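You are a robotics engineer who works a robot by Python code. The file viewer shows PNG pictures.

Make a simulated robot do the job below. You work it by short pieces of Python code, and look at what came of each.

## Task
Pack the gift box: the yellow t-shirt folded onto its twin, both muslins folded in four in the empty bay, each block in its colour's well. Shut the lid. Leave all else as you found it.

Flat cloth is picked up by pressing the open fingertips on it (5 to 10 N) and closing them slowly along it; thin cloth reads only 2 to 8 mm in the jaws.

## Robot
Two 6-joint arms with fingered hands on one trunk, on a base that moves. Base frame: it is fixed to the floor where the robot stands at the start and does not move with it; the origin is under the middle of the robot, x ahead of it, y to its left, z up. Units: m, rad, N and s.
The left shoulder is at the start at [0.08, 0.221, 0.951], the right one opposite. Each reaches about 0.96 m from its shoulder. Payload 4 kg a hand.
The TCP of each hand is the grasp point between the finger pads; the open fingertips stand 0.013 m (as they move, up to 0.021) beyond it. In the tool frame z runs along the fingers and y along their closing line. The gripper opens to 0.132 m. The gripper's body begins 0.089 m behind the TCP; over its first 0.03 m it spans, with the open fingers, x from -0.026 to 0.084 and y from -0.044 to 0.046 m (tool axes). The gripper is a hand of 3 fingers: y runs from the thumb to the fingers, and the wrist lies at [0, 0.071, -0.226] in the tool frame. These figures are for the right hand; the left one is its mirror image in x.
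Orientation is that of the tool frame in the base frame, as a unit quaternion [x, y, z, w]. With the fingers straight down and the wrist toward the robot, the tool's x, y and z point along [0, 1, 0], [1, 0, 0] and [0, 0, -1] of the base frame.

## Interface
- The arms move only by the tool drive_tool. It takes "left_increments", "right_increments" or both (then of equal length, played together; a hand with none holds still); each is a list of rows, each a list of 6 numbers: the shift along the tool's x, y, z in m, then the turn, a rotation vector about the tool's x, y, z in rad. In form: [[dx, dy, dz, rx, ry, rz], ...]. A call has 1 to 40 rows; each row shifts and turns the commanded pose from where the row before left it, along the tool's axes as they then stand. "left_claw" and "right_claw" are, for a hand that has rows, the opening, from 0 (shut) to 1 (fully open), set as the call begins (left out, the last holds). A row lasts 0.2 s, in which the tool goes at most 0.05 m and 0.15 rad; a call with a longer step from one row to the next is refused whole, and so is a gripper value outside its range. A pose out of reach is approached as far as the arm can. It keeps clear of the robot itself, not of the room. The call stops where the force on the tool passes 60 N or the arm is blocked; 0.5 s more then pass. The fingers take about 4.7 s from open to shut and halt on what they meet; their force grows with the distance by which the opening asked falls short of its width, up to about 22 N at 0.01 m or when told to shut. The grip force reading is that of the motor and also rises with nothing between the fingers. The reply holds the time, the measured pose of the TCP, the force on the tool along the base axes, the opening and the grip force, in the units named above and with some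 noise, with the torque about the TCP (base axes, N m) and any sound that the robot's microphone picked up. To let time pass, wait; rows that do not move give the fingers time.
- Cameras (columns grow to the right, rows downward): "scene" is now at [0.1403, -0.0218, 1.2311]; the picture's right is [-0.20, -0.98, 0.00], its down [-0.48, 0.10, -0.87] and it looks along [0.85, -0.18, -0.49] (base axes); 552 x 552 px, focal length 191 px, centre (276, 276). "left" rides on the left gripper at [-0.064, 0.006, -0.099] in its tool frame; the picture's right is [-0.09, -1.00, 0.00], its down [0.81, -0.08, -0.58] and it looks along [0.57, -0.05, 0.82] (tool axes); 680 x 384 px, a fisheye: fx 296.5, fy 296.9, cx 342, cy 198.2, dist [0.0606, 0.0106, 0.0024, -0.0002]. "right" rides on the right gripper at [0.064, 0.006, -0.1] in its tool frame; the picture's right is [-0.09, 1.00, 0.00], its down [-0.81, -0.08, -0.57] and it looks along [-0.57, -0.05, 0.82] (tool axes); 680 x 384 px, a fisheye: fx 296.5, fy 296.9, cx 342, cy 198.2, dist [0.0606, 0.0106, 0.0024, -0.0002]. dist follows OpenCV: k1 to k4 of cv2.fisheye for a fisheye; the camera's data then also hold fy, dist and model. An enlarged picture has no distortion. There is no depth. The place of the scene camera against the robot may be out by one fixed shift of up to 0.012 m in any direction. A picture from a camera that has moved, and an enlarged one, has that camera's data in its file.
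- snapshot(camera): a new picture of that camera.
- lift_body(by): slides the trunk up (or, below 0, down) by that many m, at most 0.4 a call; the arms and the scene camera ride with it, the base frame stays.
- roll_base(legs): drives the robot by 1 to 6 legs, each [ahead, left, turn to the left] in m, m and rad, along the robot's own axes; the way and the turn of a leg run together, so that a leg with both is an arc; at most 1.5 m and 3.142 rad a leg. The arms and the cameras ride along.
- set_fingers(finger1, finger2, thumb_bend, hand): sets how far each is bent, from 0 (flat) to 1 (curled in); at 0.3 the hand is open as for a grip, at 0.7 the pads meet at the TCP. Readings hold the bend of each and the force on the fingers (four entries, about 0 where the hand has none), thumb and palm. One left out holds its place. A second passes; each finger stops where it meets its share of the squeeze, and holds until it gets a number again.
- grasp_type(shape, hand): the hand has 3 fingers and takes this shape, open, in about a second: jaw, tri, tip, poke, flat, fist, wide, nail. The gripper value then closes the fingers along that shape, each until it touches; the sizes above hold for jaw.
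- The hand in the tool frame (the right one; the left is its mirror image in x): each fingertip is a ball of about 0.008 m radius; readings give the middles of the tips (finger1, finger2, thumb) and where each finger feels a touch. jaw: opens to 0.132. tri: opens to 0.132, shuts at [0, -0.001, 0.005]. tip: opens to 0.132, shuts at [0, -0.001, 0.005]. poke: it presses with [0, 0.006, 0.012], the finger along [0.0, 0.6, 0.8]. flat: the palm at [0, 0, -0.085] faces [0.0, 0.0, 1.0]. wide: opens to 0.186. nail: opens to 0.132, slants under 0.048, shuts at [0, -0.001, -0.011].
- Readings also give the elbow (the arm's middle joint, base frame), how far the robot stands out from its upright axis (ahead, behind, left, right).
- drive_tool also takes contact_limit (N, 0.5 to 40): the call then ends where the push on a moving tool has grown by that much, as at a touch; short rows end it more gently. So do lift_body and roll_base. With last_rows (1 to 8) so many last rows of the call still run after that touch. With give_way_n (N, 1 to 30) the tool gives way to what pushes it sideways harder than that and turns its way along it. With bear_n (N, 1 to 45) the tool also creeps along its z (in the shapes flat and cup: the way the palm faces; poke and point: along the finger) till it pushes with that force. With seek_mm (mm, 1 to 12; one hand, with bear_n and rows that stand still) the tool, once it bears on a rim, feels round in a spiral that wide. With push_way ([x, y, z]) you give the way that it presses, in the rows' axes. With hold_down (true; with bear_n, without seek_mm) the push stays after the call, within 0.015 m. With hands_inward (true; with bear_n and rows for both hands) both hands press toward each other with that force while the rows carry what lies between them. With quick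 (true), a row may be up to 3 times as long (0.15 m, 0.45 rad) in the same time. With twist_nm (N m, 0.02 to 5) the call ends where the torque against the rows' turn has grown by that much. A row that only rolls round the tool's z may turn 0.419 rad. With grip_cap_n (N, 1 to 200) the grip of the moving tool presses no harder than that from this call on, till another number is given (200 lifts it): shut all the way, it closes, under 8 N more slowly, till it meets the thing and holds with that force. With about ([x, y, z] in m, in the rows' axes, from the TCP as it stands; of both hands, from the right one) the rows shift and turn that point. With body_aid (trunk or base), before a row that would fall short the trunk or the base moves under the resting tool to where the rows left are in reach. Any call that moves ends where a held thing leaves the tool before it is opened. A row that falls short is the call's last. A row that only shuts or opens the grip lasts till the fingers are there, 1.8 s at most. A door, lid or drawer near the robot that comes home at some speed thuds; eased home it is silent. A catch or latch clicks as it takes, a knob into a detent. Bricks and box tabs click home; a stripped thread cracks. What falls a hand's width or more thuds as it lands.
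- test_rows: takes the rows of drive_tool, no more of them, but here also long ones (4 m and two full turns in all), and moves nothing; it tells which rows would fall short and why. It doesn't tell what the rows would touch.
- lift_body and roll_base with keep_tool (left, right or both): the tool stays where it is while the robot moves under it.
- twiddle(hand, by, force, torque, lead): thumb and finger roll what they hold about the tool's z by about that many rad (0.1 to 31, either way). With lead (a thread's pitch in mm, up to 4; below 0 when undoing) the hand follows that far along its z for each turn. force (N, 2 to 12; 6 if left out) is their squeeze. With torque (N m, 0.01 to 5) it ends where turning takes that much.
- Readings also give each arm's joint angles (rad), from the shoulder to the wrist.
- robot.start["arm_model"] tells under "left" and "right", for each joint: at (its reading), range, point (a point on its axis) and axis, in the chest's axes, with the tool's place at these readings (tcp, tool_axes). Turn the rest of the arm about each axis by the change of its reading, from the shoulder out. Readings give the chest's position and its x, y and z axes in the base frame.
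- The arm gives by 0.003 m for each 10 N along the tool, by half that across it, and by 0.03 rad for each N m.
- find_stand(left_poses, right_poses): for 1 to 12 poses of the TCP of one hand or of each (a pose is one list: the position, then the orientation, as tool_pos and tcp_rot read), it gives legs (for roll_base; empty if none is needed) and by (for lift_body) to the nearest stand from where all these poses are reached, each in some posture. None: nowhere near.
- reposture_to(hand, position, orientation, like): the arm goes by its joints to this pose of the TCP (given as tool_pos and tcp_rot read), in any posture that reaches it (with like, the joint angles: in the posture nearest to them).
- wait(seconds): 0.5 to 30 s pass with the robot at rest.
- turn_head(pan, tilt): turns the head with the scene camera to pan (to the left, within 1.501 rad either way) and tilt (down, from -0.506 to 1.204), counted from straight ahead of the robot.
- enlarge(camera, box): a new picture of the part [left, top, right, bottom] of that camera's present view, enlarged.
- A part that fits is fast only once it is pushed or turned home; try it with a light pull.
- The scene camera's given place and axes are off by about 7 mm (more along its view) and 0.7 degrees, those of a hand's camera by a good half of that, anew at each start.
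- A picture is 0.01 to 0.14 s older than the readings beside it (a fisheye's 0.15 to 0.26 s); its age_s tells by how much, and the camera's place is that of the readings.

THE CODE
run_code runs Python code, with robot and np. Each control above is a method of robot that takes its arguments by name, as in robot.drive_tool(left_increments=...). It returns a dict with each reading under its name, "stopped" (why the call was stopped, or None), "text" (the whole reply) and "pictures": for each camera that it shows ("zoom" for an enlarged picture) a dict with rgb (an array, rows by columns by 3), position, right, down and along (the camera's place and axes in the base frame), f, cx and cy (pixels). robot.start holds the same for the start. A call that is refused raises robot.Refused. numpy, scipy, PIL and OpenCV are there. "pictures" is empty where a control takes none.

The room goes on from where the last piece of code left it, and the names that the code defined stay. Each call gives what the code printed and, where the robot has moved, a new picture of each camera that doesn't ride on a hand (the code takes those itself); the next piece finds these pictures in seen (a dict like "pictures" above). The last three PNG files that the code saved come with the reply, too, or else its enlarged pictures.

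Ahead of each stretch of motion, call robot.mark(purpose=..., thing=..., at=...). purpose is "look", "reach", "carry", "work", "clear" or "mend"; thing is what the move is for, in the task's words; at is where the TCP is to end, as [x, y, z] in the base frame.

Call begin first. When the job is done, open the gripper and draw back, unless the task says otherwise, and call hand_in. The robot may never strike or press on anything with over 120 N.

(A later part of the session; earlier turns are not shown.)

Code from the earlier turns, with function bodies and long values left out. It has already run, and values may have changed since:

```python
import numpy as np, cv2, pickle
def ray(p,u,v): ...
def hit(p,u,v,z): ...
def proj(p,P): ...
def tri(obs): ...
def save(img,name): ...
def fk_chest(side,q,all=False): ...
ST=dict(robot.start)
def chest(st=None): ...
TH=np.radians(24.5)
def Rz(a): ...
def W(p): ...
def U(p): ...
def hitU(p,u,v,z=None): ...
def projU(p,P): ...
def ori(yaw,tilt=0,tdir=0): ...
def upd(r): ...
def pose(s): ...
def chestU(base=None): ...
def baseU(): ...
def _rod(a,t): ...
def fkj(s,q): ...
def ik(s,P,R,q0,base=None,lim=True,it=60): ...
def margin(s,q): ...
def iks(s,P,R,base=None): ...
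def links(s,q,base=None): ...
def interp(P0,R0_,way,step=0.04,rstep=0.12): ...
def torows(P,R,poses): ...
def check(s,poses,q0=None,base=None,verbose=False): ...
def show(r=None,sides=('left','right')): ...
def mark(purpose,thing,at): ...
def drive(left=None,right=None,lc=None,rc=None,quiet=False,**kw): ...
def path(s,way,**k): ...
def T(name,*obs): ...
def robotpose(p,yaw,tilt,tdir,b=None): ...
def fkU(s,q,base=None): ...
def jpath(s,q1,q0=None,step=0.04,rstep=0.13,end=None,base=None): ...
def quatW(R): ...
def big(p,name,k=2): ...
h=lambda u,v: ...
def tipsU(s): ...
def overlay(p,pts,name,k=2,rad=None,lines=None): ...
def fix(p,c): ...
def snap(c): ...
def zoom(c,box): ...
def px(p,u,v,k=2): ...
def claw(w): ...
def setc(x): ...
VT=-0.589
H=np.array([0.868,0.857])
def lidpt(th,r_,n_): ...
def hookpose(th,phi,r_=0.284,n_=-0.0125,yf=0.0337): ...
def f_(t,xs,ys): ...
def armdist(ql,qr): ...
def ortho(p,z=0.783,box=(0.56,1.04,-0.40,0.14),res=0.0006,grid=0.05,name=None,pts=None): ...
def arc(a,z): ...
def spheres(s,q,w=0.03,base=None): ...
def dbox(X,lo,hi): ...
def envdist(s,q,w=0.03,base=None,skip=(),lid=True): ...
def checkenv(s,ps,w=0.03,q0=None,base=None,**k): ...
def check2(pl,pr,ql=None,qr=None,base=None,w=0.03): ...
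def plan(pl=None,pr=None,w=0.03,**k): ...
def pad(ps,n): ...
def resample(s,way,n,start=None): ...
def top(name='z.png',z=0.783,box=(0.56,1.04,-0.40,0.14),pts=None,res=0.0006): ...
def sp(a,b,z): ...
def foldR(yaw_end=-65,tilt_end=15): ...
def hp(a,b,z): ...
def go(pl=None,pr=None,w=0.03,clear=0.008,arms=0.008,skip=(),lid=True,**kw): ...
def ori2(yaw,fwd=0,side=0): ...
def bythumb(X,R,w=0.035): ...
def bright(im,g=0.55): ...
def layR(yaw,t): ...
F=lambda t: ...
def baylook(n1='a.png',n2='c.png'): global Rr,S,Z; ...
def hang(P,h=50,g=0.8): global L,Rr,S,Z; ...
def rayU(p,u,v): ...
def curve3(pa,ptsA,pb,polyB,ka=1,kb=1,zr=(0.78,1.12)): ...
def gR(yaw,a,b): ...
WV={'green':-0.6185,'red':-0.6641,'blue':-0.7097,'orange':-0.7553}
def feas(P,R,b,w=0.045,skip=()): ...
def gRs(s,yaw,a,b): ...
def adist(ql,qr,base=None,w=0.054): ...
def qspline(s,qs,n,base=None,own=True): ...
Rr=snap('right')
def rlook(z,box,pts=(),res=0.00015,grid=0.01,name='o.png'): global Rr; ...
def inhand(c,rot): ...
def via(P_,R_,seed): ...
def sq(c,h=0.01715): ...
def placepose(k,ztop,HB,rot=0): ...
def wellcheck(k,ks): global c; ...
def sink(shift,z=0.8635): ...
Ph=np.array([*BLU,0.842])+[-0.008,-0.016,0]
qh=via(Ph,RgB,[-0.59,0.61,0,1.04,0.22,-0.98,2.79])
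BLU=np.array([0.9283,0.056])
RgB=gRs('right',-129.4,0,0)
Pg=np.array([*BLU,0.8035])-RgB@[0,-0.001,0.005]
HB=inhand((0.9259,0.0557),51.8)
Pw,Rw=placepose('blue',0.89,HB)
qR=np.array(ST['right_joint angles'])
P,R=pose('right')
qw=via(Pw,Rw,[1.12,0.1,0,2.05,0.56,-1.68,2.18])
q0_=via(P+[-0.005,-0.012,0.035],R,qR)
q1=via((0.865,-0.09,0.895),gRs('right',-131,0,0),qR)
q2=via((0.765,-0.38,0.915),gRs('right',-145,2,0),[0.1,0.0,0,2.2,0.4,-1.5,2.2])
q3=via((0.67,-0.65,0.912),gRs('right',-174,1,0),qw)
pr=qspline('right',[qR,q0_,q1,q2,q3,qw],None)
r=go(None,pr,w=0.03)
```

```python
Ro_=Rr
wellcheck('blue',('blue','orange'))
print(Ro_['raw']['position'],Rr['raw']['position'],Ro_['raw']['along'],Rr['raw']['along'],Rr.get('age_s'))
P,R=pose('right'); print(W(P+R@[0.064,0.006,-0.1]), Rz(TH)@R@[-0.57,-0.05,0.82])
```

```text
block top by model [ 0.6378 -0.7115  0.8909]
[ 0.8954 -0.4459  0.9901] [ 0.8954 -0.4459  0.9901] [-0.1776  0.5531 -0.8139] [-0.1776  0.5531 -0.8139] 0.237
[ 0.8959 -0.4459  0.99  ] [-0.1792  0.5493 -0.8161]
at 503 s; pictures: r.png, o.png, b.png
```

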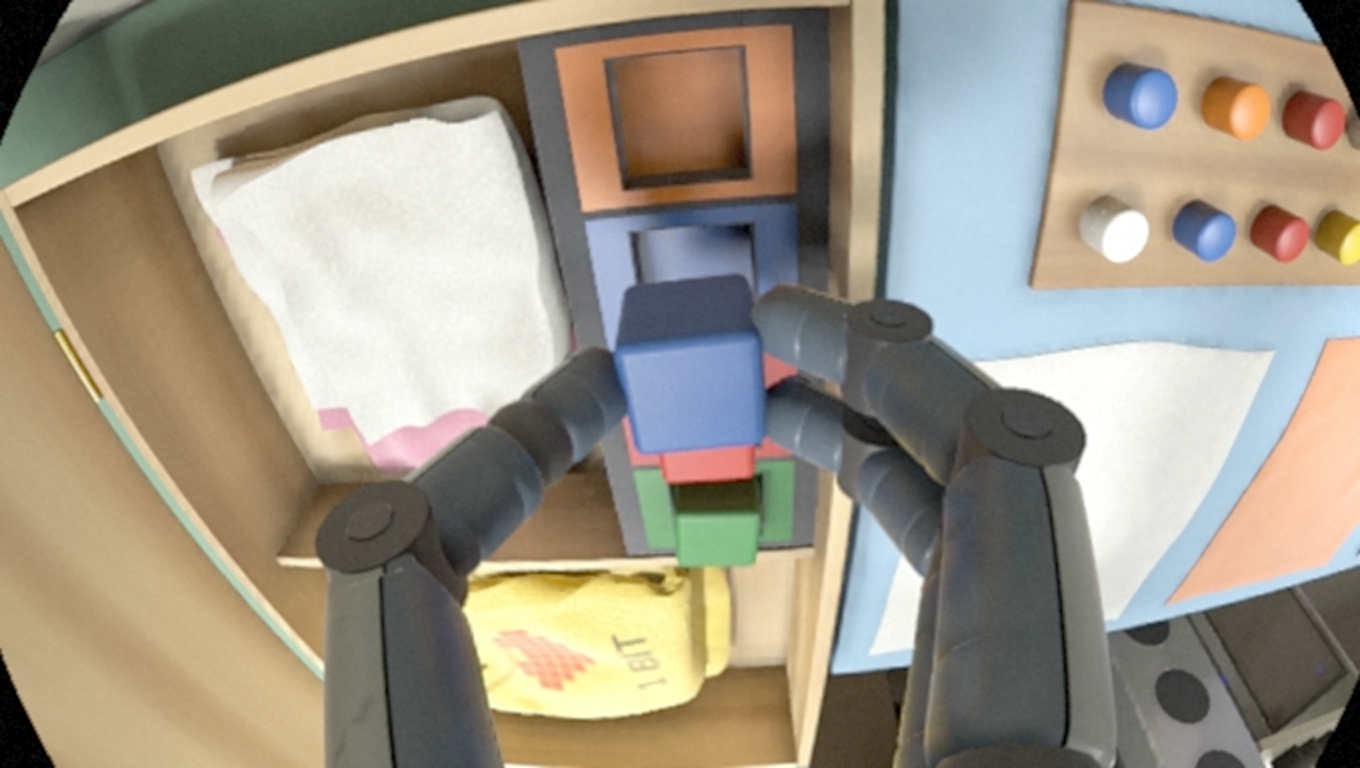

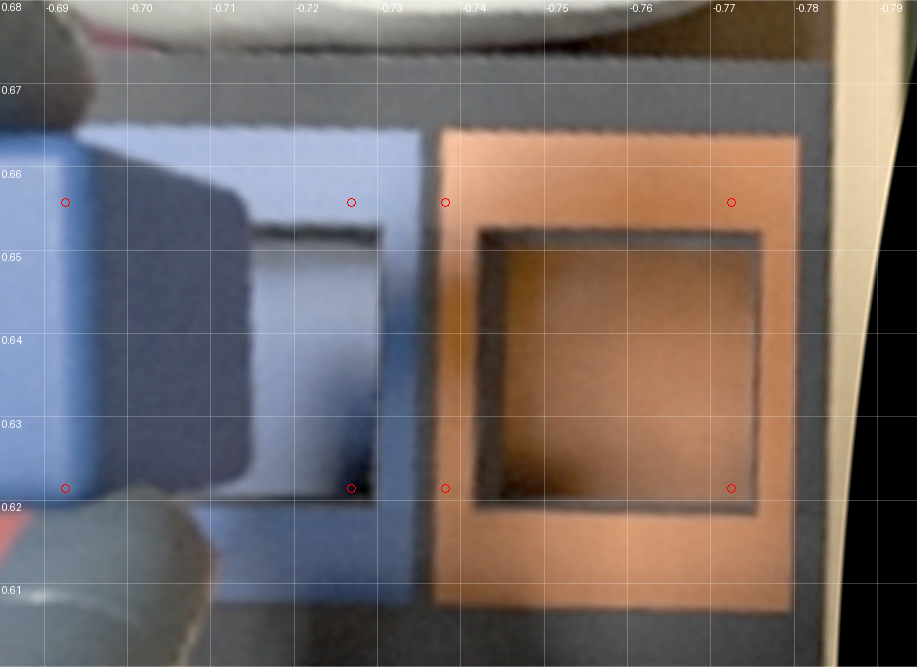

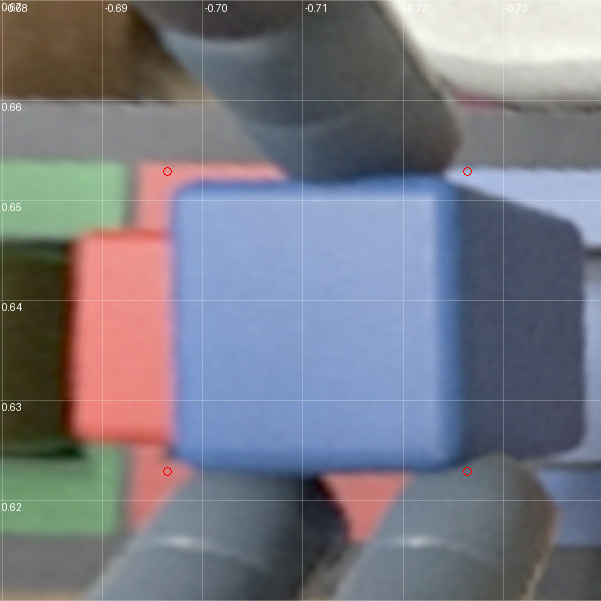

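```python
r=upd(robot.wait(seconds=0.5)); show(r,['right'])
wellcheck('blue',('blue','orange'))
```

```text
stopped: None t 503.3 
right P [ 0.6381 -0.7126  0.8904] yaw 178.8 z [ 0.  0. -1.] w 0.0276 ff 10.1 F [-0.  -0.3 -0.2] q [ 1.16  0.18  0.    1.94  0.63 -1.74  2.25]
block top by model [ 0.638  -0.7113  0.8909]
at 503 s; pictures: scene, r.png, o.png, b.png
```

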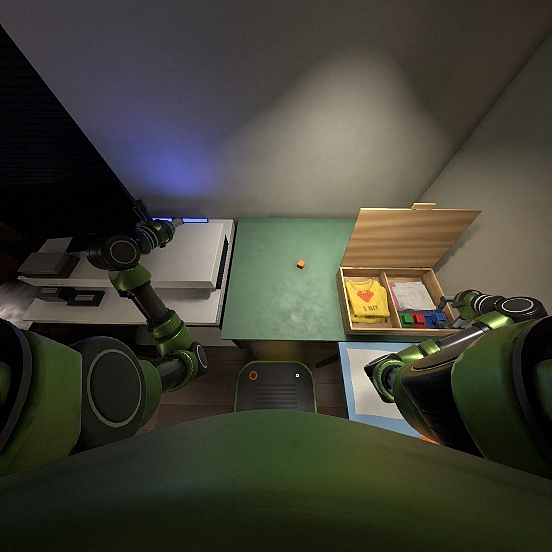

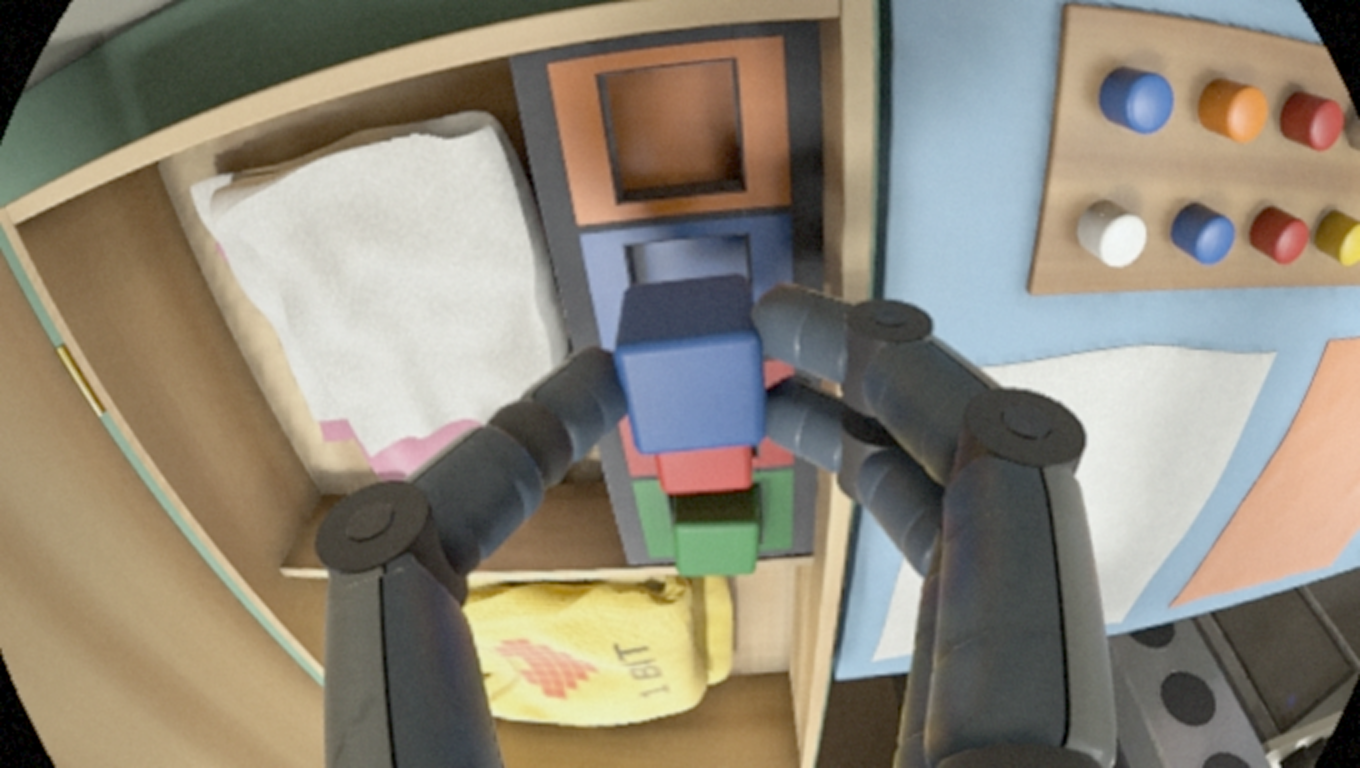

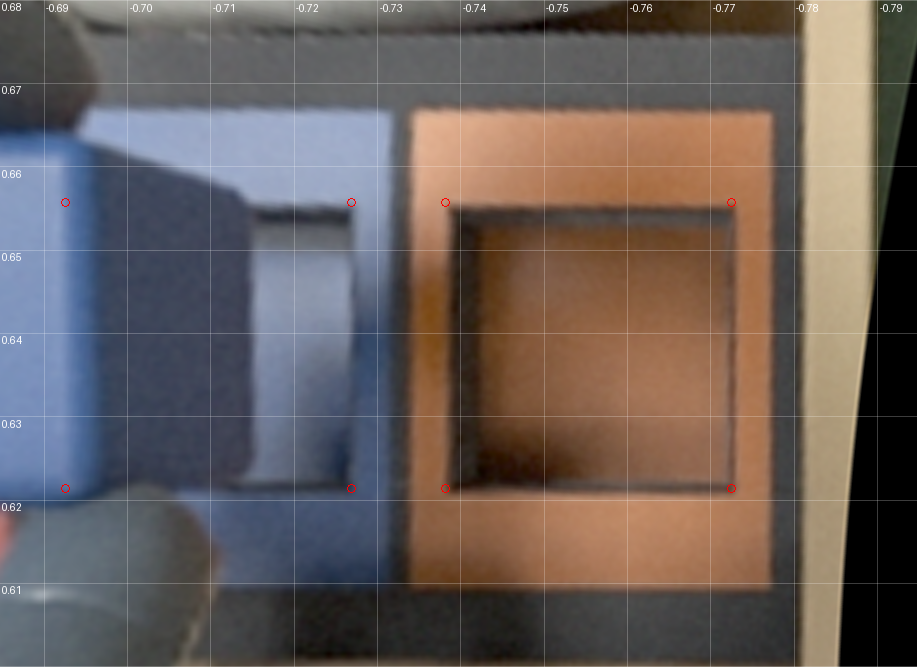

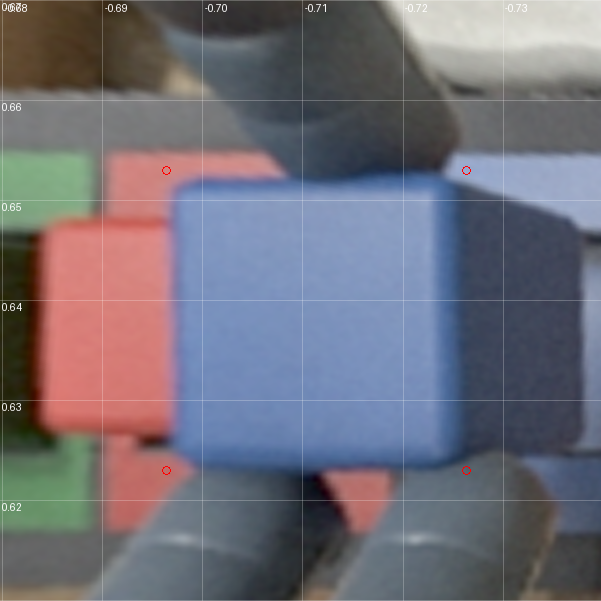

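```python
r=sink((0.0004,0.0008),0.8635)
```

```text
right n 4 err 0.0001 margin 0.3 dq 0.03 [(0.005, 'tip', 'bF', 2)]
arms (0.391, 'up', 'up', 3)
stopped: None t 505.5 
right P [ 0.6387 -0.7109  0.8643] yaw 178.8 z [ 0.  0. -1.] w 0.0272 ff 10.1 F [-0.5 -0.3 -0.1] q [ 1.16  0.15  0.    1.9   0.63 -1.68  2.21]
[[0.0111, 0.014, 0.0046], [-0.0119, 0.0137, 0.0053], [-0.0001, -0.0164, 0.0038]] [4.5, 4.4, 0.0, 0.0, 8.7, 0.1]
at 506 s; pictures: scene, z.png
```

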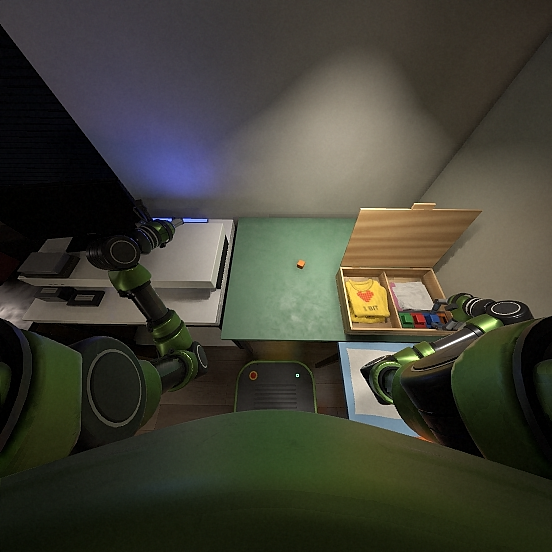

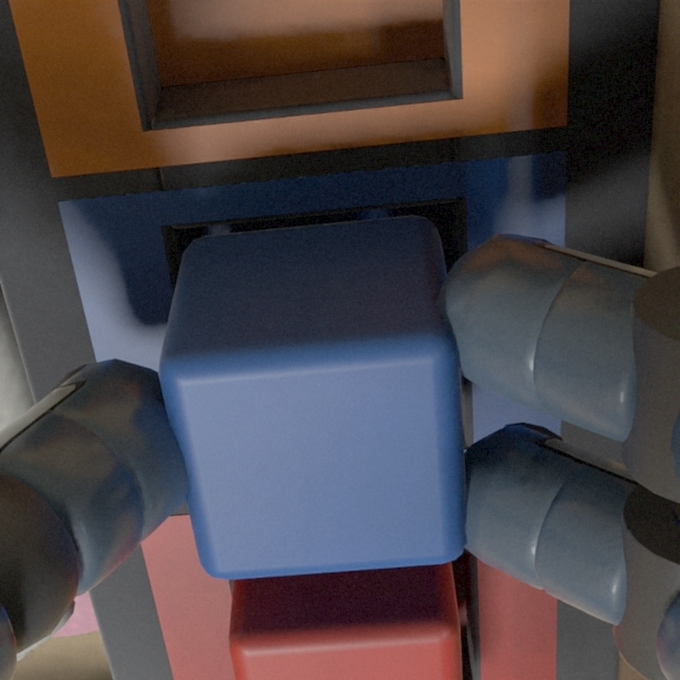

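```python
mark('clear','blue block',pose('right')[0]+[0,0,0.03])
r=upd(robot.drive_tool(right_increments=[[0.]*6],right_claw=claw(0.036))); show(r,['right'])
Z=zoom('right',[270,90,430,250]); save(bright(Z['rgb'],0.65),'z.png'); print(ST['right_touch'],ST['right_finger forces'])
P,R=pose('right')
r=drive(right=path('right',[(P+[0.001,0,0.008],R,1),(P+[0.003,0.002,0.028],R,1)]))
ORG=np.array([0.921,-0.2305]); RgO=gRs('right',-120,3,0)
qR=np.array(ST['right_joint angles'])
Ph=np.array([*ORG,0.84])+[-0.006,0.0,0]
qh=via(Ph,RgO,[-0.1,0.2,0,1.6,0.5,-1.3,2.2])
q3=via((0.68,-0.64,0.912),gRs('right',-174,2,0),qR)
q2=via((0.765,-0.38,0.912),gRs('right',-145,3,0),[0.1,0.0,0,2.2,0.4,-1.5,2.2])
q1=via((0.865,-0.252,0.885),gRs('right',-125,3,0),qh)
pr=qspline('right',[qR,q3,q2,q1,qh],None)
print([p_[0].round(3).tolist() for p_ in pr])
mark('reach','orange block',(*ORG,0.8085))
r=go(None,pr,w=0.05,rc=claw(0.05),clear=0.015)
_=rlook(0.809,(0.87,0.97,-0.28,-0.18),[ORG],res=0.00015)
```

```text
stopped: None t 506.7 
right P [ 0.6386 -0.7101  0.8635] yaw 178.8 z [ 0.  0. -1.] w 0.0343 ff 0.1 F [ 0.2 -0.8  0.1] q [ 1.16  0.15  0.    1.9   0.63 -1.68  2.21]
[[0.0111, 0.014, 0.0046], [-0.0119, 0.0137, 0.0053], [-0.0001, -0.0164, 0.0038]] [0.2, 0.0, 0.1, 0.0, 0.0, 0.0]
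stopped: None t 507.6 
right P [ 0.6415 -0.7076  0.8917] yaw 178.8 z [ 0.  0. -1.] w 0.0346 ff 0.0 F [-0.4 -0.7 -0.9] q [ 1.15  0.18  0.    1.96  0.63 -1.74  2.26]
[[0.662, -0.673, 0.904], [0.683, -0.636, 0.911], [0.704, -0.599, 0.912], [0.721, -0.56, 0.912], [0.735, -0.52, 0.912], [0.746, -0.479, 0.911], [0.754, -0.438, 0.911], [0.762, -0.396, 0.911], [0.775, -0.356, 0.911], [0.799, -0.321, 0.906], [0.826, -0.289, 0.9], [0.855, -0.259, 0.89], [0.887, -0.241, 0.87], [0.915, -0.23, 0.84]]
right n 14 err 0.0 margin 0.24 dq 0.17 [(0.037, 'tip', 'bL', 7), (0.038, 'tip', 'bF', 0), (0.038, 'wrist', 'lid', 13)]
arms (0.306, 'elb', 'elb', 13)
stopped: None t 511.6 
right P [ 0.9148 -0.2303  0.8403] yaw -119.8 z [ 0.04 -0.03 -1.  ] w 0.0489 ff 0.0 F [-0.7  0.4 -0.4] q [-0.09  0.28  0.    1.66  0.53 -1.47  2.24]
at 512 s; pictures: scene, z.png, r.png, o.png
```

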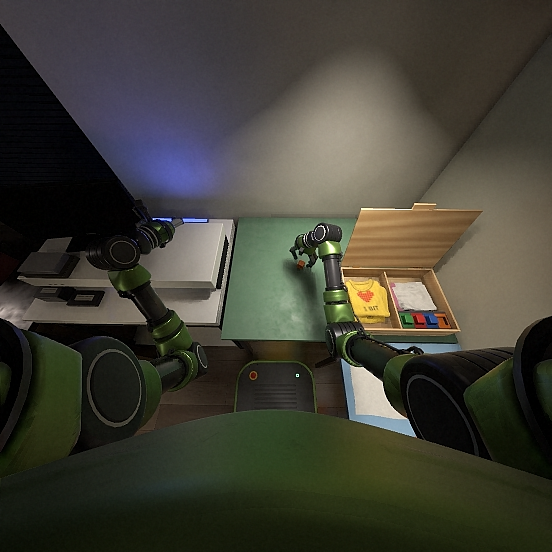

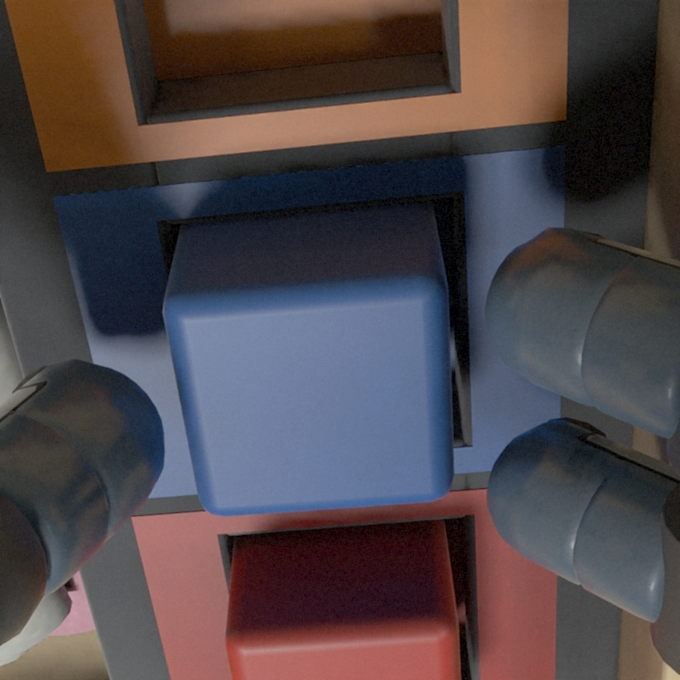

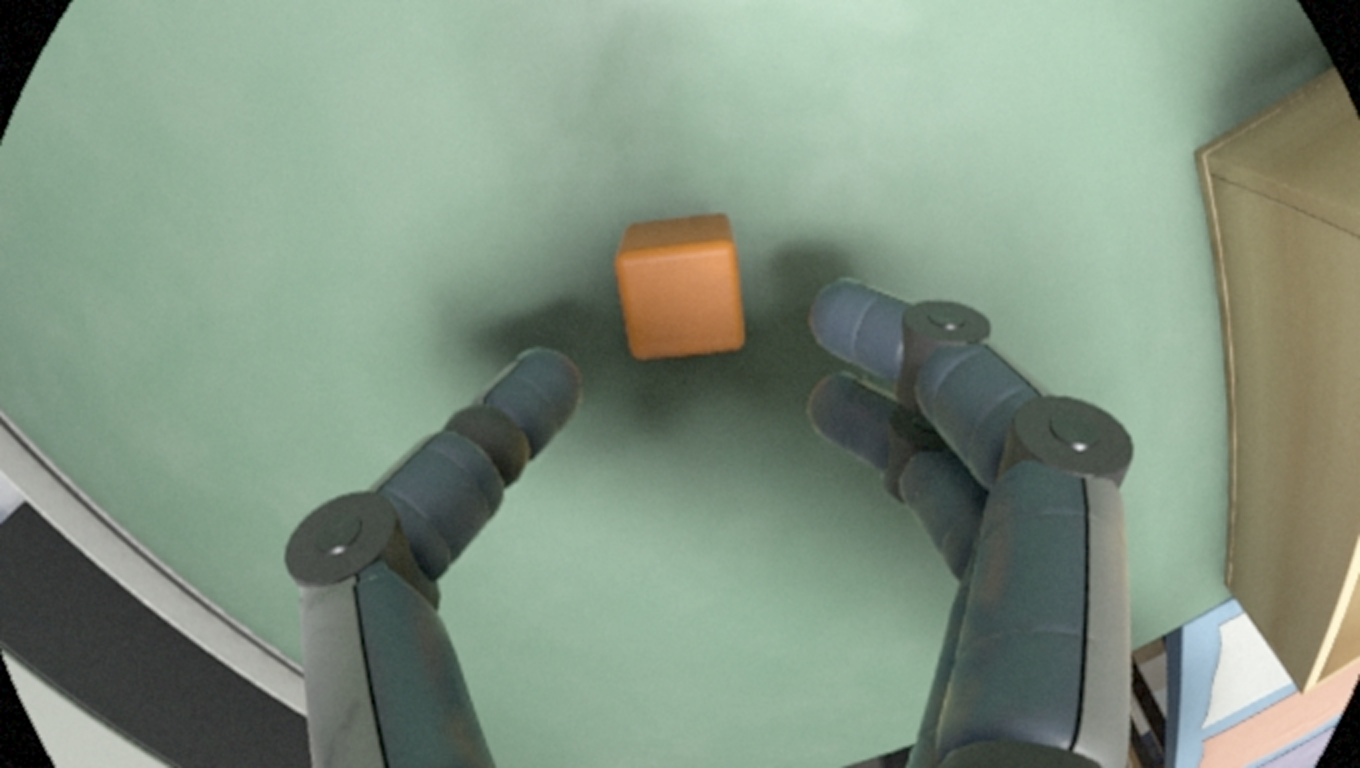

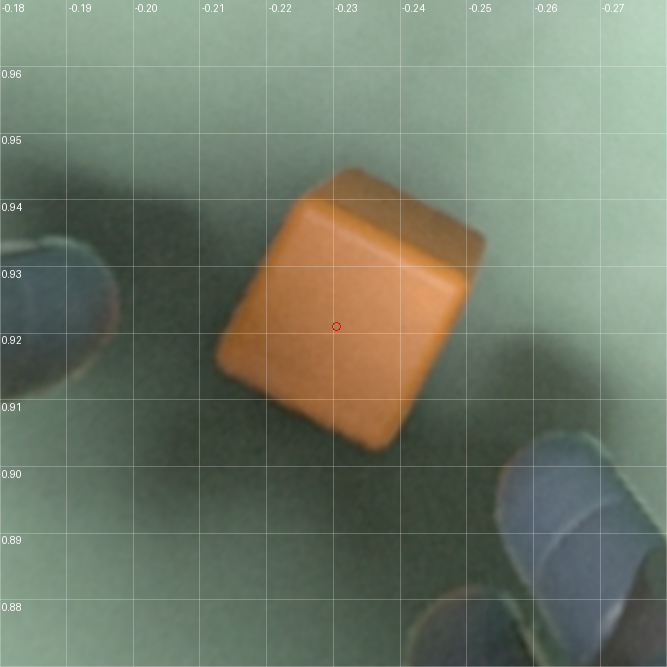

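```python
ORG=np.array([0.921,-0.2313]); RgO=gRs('right',-118.7,3,0)
Pg=np.array([*ORG,0.8035])-RgO@[0,-0.0005,0.005]
pr=path('right',[(Pg+[-0.001,0,0.018],RgO,1),(Pg+[0,0,0.005],RgO,1),(Pg,RgO,1)])
r=go(None,pr,w=0.05)
r=upd(robot.drive_tool(right_increments=[[0.]*6],right_claw=0.0,grip_cap_n=10)); show(r,['right'])
print(ST['right_finger forces'],ST['right_fingertips'],ST['right_touch'])
_=rlook(0.809,(0.88,0.96,-0.27,-0.19),[ORG],res=0.00012)
```

```text
right n 3 err 0.0 margin 0.57 dq 0.06 [(0.029, 'mid', 'table', 2), (0.032, 'wrist', 'lid', 1)]
arms (0.307, 'elb', 'elb', 0)
stopped: None t 512.5 
right P [ 0.9203 -0.2316  0.8089] yaw -118.7 z [ 0.04 -0.03 -1.  ] w 0.0489 ff 0.2 F [-0.  -0.8 -0.1] q [-0.08  0.28  0.    1.56  0.55 -1.4   2.17]
stopped: None t 514.1 
right P [ 0.9202 -0.2316  0.8087] yaw -118.7 z [ 0.04 -0.03 -1.  ] w 0.0272 ff 10.2 F [-0.  -0.8 -0.2] q [-0.08  0.28  0.    1.56  0.54 -1.4   2.17]
[4.8, 4.4, 0.0, 0.0, 9.0, 0.1] [[0.0124, 0.0221, 0.005], [-0.0126, 0.0229, 0.005], [0.0, -0.02, 0.0031]] [[0.0109, 0.0163, 0.0052], [-0.0123, 0.0169, 0.0048], [-0.0002, -0.0136, 0.0037]]
at 514 s; pictures: scene, r.png, o.png
```

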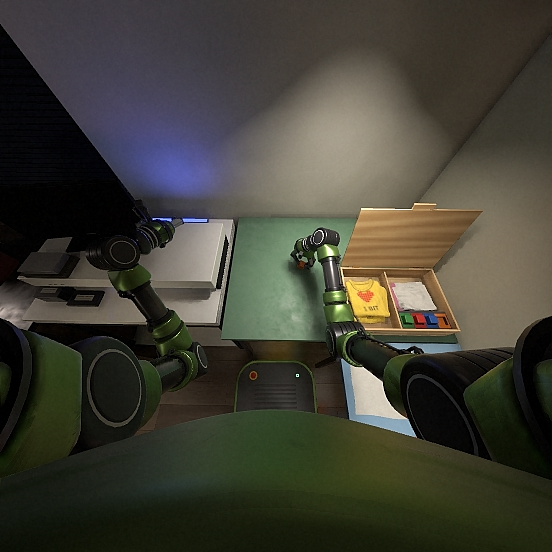

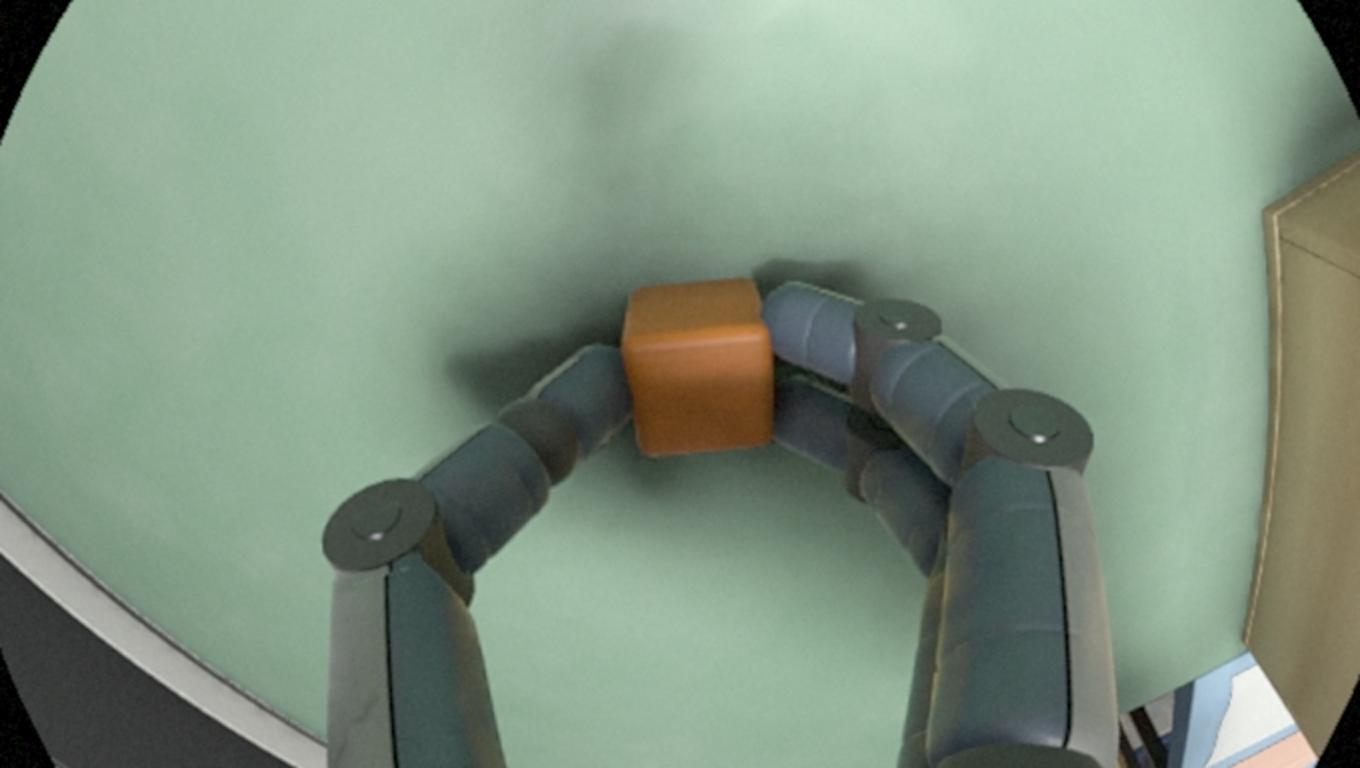

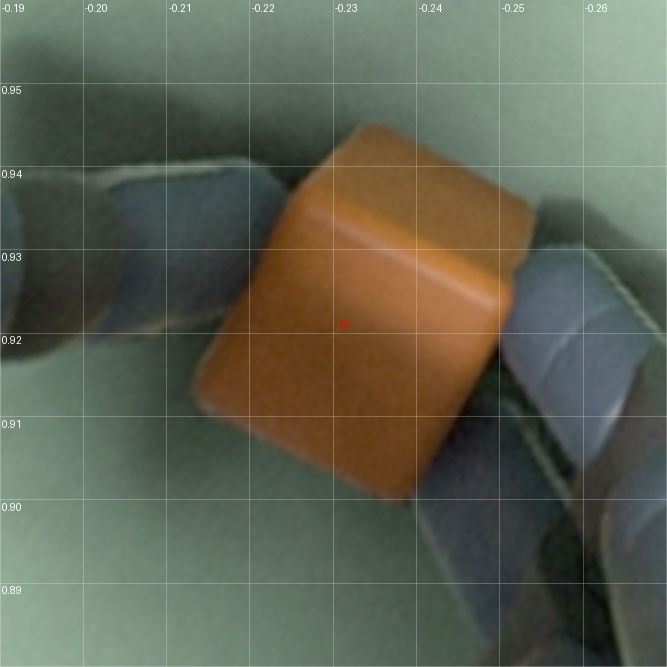

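```python
WU=0.6383; WV['orange']=-0.7556
HB=inhand((0.9186,-0.2326),-27.6); print(HB[0])
Pw,Rw=placepose('orange',0.888,HB); print(Pw)
qR=np.array(ST['right_joint angles']); P,R=pose('right')
qw=via(Pw,Rw,[1.17,0.22,0,1.9,0.6,-1.68,2.13])
q0_=via(P+[-0.008,0,0.033],R,qR)
q1=via((0.855,-0.26,0.895),gRs('right',-126,3,0),qR)
q2=via((0.765,-0.38,0.915),gRs('right',-143,3,0),[0.1,0.0,0,2.2,0.4,-1.5,2.2])
q3=via((0.665,-0.69,0.914),gRs('right',-174,3,0),qw)
pr=qspline('right',[qR,q0_,q1,q2,q3,qw],None)
pr=pr[:-1]+[((pr[-2][0]*0.25+pr[-1][0]*0.75)+[0,0,0.003],pr[-1][1]),pr[-1]]
print([p_[0].round(3).tolist() for p_ in pr])
mark('carry','orange block',Pw+[0,0,-0.024])
r=go(None,pr,w=0.03,clear=0.012)
wellcheck('orange',('orange',))
```

```text
[-0.0009  0.0017 -0.0003]
[ 0.64   -0.7566  0.8877]
[[0.911, -0.232, 0.85], [0.884, -0.245, 0.879], [0.85, -0.264, 0.896], [0.822, -0.294, 0.905], [0.795, -0.327, 0.91], [0.772, -0.363, 0.913], [0.761, -0.403, 0.914], [0.755, -0.445, 0.914], [0.747, -0.487, 0.915], [0.738, -0.528, 0.916], [0.725, -0.569, 0.917], [0.709, -0.608, 0.918], [0.691, -0.646, 0.917], [0.67, -0.683, 0.915], [0.652, -0.72, 0.905], [0.643, -0.747, 0.895], [0.64, -0.757, 0.888]]
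right n 17 err 0.0 margin 0.22 dq 0.16 [(0.018, 'tip', 'bF', 16), (0.039, 'ttip', 'bL', 6), (0.039, 'wrist', 'lid', 0)]
arms (0.306, 'elb', 'elb', 0)
stopped: None t 518.8 
right P [ 0.6392 -0.7566  0.8838] yaw 178.9 z [ 0.   -0.05 -1.  ] w 0.0276 ff 9.9 F [ 0.1 -0.9 -0.5] q [ 1.19  0.25  0.    1.83  0.62 -1.69  2.17]
block top by model [ 0.6375 -0.7556  0.8841]
at 519 s; pictures: scene, r.png, o.png, b.png
```

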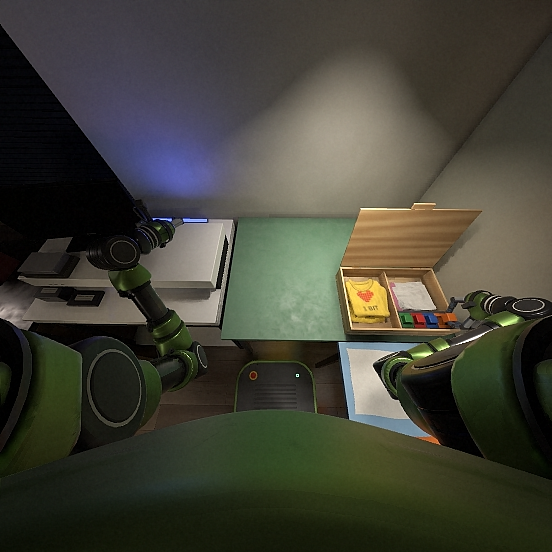

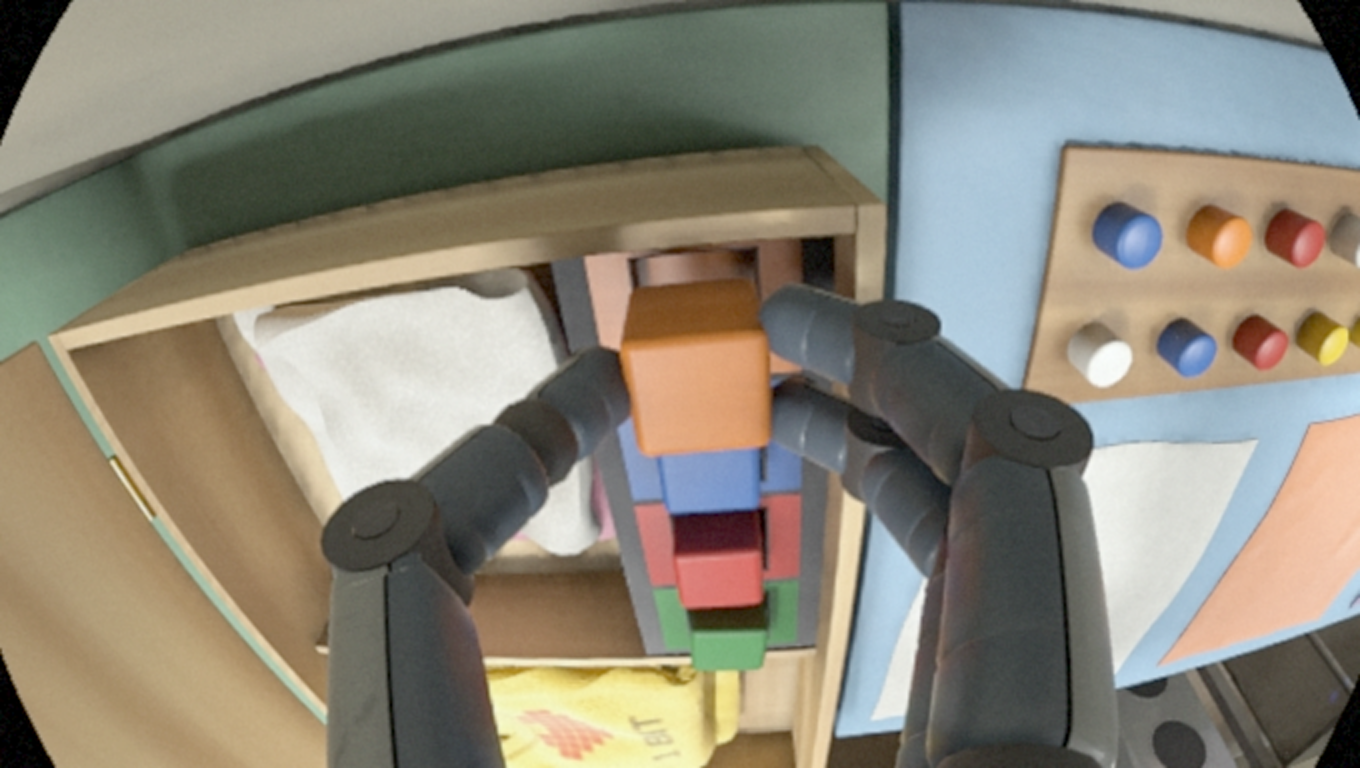

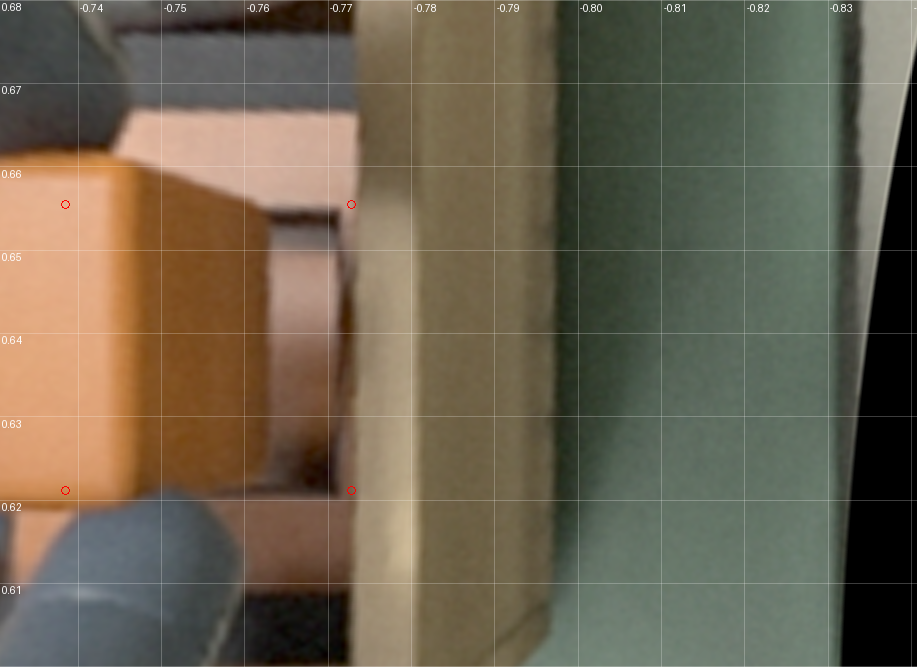

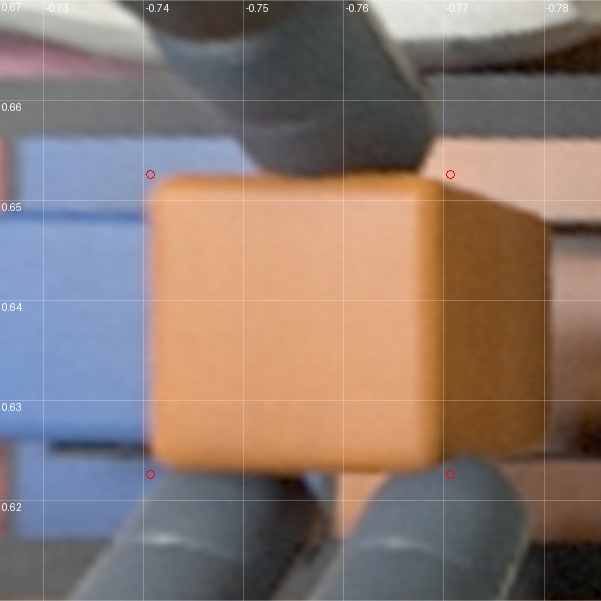

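```python
def sink(shift,z=0.8635):
    P,R=pose('right'); Pe=P+np.array([*shift,0]); Pe[2]=z
    pr=path('right',[(Pe+[0,0,0.011],R,1),(Pe+[0,0,0.005],R,1),(Pe,R,2)])
    r=go(None,pr,w=0.028,skip=('wells',),clear=-0.001,contact_limit=4)
    Z=zoom('right',[270,90,430,250]); save(bright(Z['rgb'],0.65),'z.png'); print(ST['right_touch'],ST['right_finger forces'])
    return r
r=sink((0.0002,0.0),0.864)
```

```text
right n 4 err 0.0002 margin 0.34 dq 0.02 [(0.006, 'tip', 'bR', 1)]
arms (0.402, 'up', 'up', 2)
stopped: None t 520.1 
right P [ 0.6397 -0.7565  0.8639] yaw 178.9 z [-0.   -0.04 -1.  ] w 0.0276 ff 9.9 F [ 0.1 -0.7 -0.1] q [ 1.18  0.23  0.    1.79  0.62 -1.65  2.13]
[[0.0109, 0.0165, 0.0041], [-0.0114, 0.0161, 0.0058], [-0.0002, -0.0145, 0.003]] [4.9, 4.8, 0.1, 0.0, 9.8, 0.1]
at 520 s; pictures: scene, z.png
```

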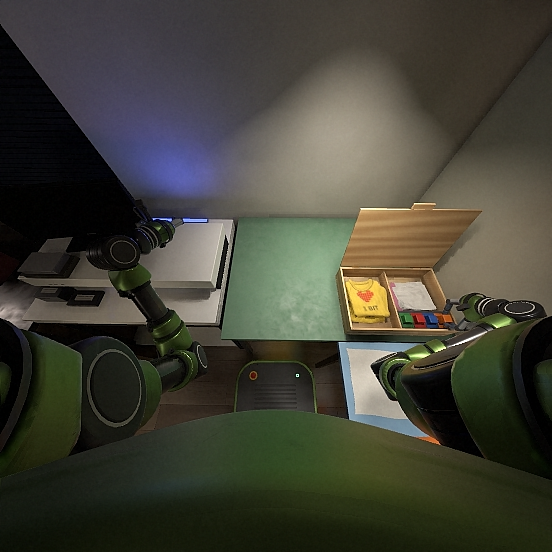

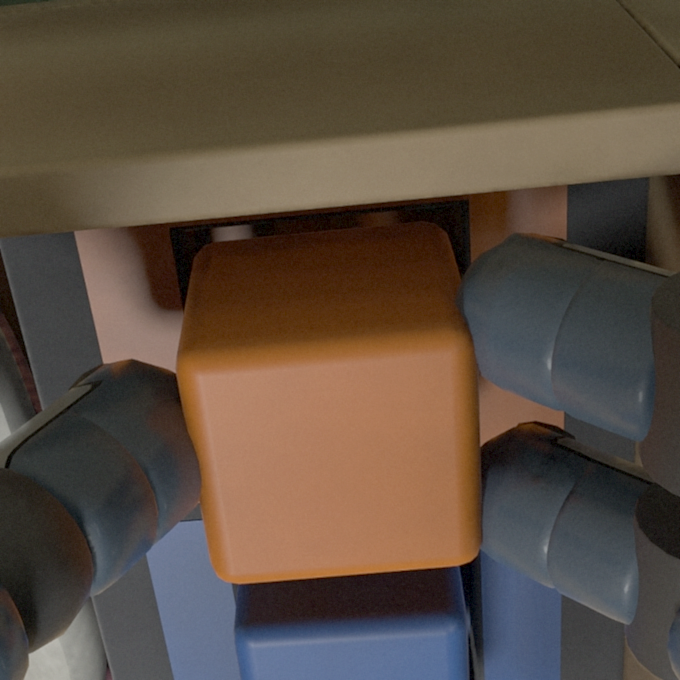

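```python
mark('clear','orange block',pose('right')[0]+[0,0,0.03])
r=upd(robot.drive_tool(right_increments=[[0.]*6],right_claw=claw(0.036))); show(r,['right'])
Z=zoom('right',[270,90,430,250]); save(bright(Z['rgb'],0.65),'z.png'); print(ST['right_finger forces'])
print(H,VT)
qR=np.array(ST['right_joint angles'])
def inlid(X,th):
    t=np.radians(th); d=np.array([X[0],X[2]])-H; return np.array([d@[-np.cos(t),np.sin(t)],d@[np.sin(t),np.cos(t)]])
q=np.array([0.6,0.6,0,2.0,0.5,-1.8,2.6])
for th,phi,r_ in [(103,20,0.25),(103,24,0.25),(103,28,0.248),(97,22,0.254),(90,24,0.257),(75,29,0.263),(60,33,0.27),(45,37,0.275),(30,39,0.279),(15,38,0.283),(0,35,0.285)]:
    P_,R_=hookpose(th,phi,r_,-0.0125,0.025); q,e=ik('right',P_,R_,q)
    print(th,phi,P_.round(3),'e%.4f'%e,q.round(2),'m%.2f'%margin('right',q),'thumb',inlid(P_+R_@[0,-0.026,0.004],th).round(3),envdist('right',q,0.034,lid=False))
S=snap('scene'); Z=zoom('scene',[330,190,490,350]); save(bright(Z['rgb'],0.75),'s.png')
```

```text
stopped: None t 521.5 
right P [ 0.6398 -0.7567  0.8642] yaw 178.9 z [ 0.   -0.05 -1.  ] w 0.0356 ff 0.0 F [ 0.  -0.7 -0.1] q [ 1.18  0.23  0.    1.79  0.62 -1.64  2.13]
[0.1, 0.0, 0.1, 0.0, 0.0, 0.1]
[0.868 0.857] -0.589
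103 20 [ 0.934 -0.589  1.117] e0.0001 [ 0.58  0.61  0.    1.93  0.49 -1.57  2.82] m0.18 thumb [0.279 0.03 ] (0.129, 'elb', 'bF')
103 24 [ 0.933 -0.589  1.118] e0.0000 [ 0.6   0.57  0.    1.97  0.53 -1.51  2.82] m0.19 thumb [0.281 0.028] (0.119, 'elb', 'bF')
103 28 [ 0.931 -0.589  1.118] e0.0000 [ 0.62  0.53  0.    2.    0.56 -1.44  2.8 ] m0.20 thumb [0.282 0.025] (0.109, 'elb', 'bF')
97 22 [ 0.908 -0.589  1.125] e0.0000 [ 0.62  0.57  0.    2.02  0.54 -1.6   2.83] m0.17 thumb [0.28  0.032] (0.119, 'elb', 'bF')
90 24 [ 0.876 -0.589  1.129] e0.0000 [ 0.68  0.52  0.    2.13  0.59 -1.62  2.84] m0.16 thumb [0.279 0.034] (0.108, 'elb', 'bF')
75 29 [ 0.807 -0.589  1.124] e0.0002 [ 0.83  0.37  0.    2.33  0.75 -1.62  2.82] m0.18 thumb [0.276 0.037] (0.092, 'elb', 'bF')
60 33 [ 0.74  -0.589  1.102] e0.0000 [ 1.01  0.2   0.    2.45  0.94 -1.59  2.73] m0.11 thumb [0.274 0.038] (0.105, 'elb', 'bF')
45 37 [ 0.682 -0.589  1.062] e0.0000 [ 1.23 -0.01  0.    2.49  1.16 -1.54  2.52] m0.08 thumb [0.269 0.038] (0.116, 'elb', 'table')
30 39 [ 0.636 -0.589  1.005] e0.0000 [ 1.41 -0.18  0.    2.42  1.31 -1.56  2.26] m0.15 thumb [0.262 0.035] (0.116, 'elb', 'table')
15 38 [ 0.608 -0.589  0.938] e0.0002 [ 1.51 -0.28  0.    2.29  1.35 -1.6   2.02] m0.27 thumb [0.253 0.029] (0.05, 'tip', 'bF')
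0 35 [ 0.601 -0.589  0.863] e0.0001 [ 1.51 -0.32  0.    2.13  1.3  -1.57  1.82] m0.36 thumb [0.244 0.018] (0.001, 'tip', 'bF')
at 521 s; pictures: scene, z.png, s.png
```

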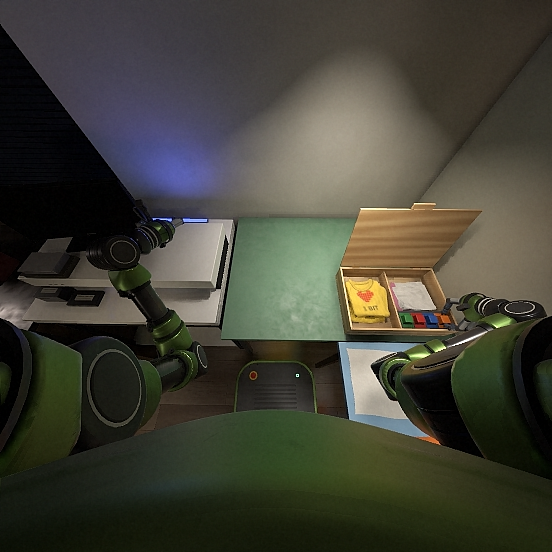

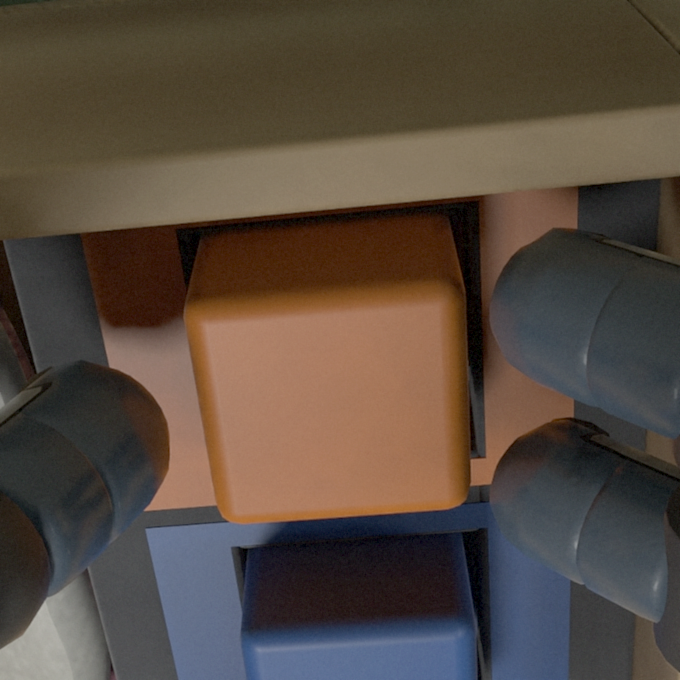

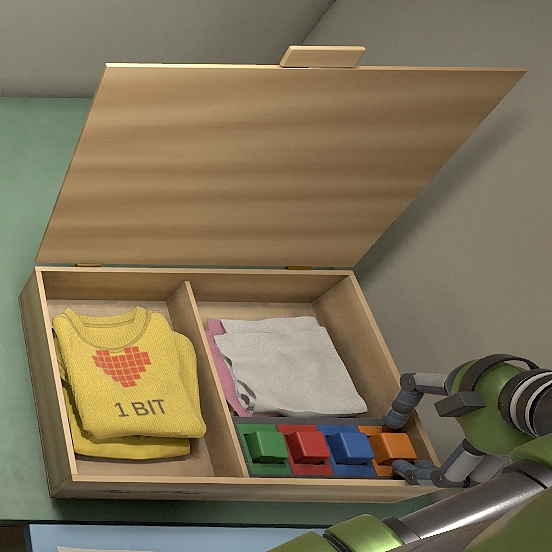

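```python
Z=zoom('scene',[335,255,425,345]); save(cv2.resize(bright(Z['rgb'],0.75),None,fx=1.6,fy=1.6,interpolation=cv2.INTER_CUBIC),'a.png')
Z2=zoom('scene',[378,255,468,345]); save(cv2.resize(bright(Z2['rgb'],0.75),None,fx=1.6,fy=1.6,interpolation=cv2.INTER_CUBIC),'b.png')
top('t.png',0.81,(0.57,0.90,-0.82,-0.36),res=0.0005);
```

```text
at 521 s; pictures: a.png, b.png, t.png
```

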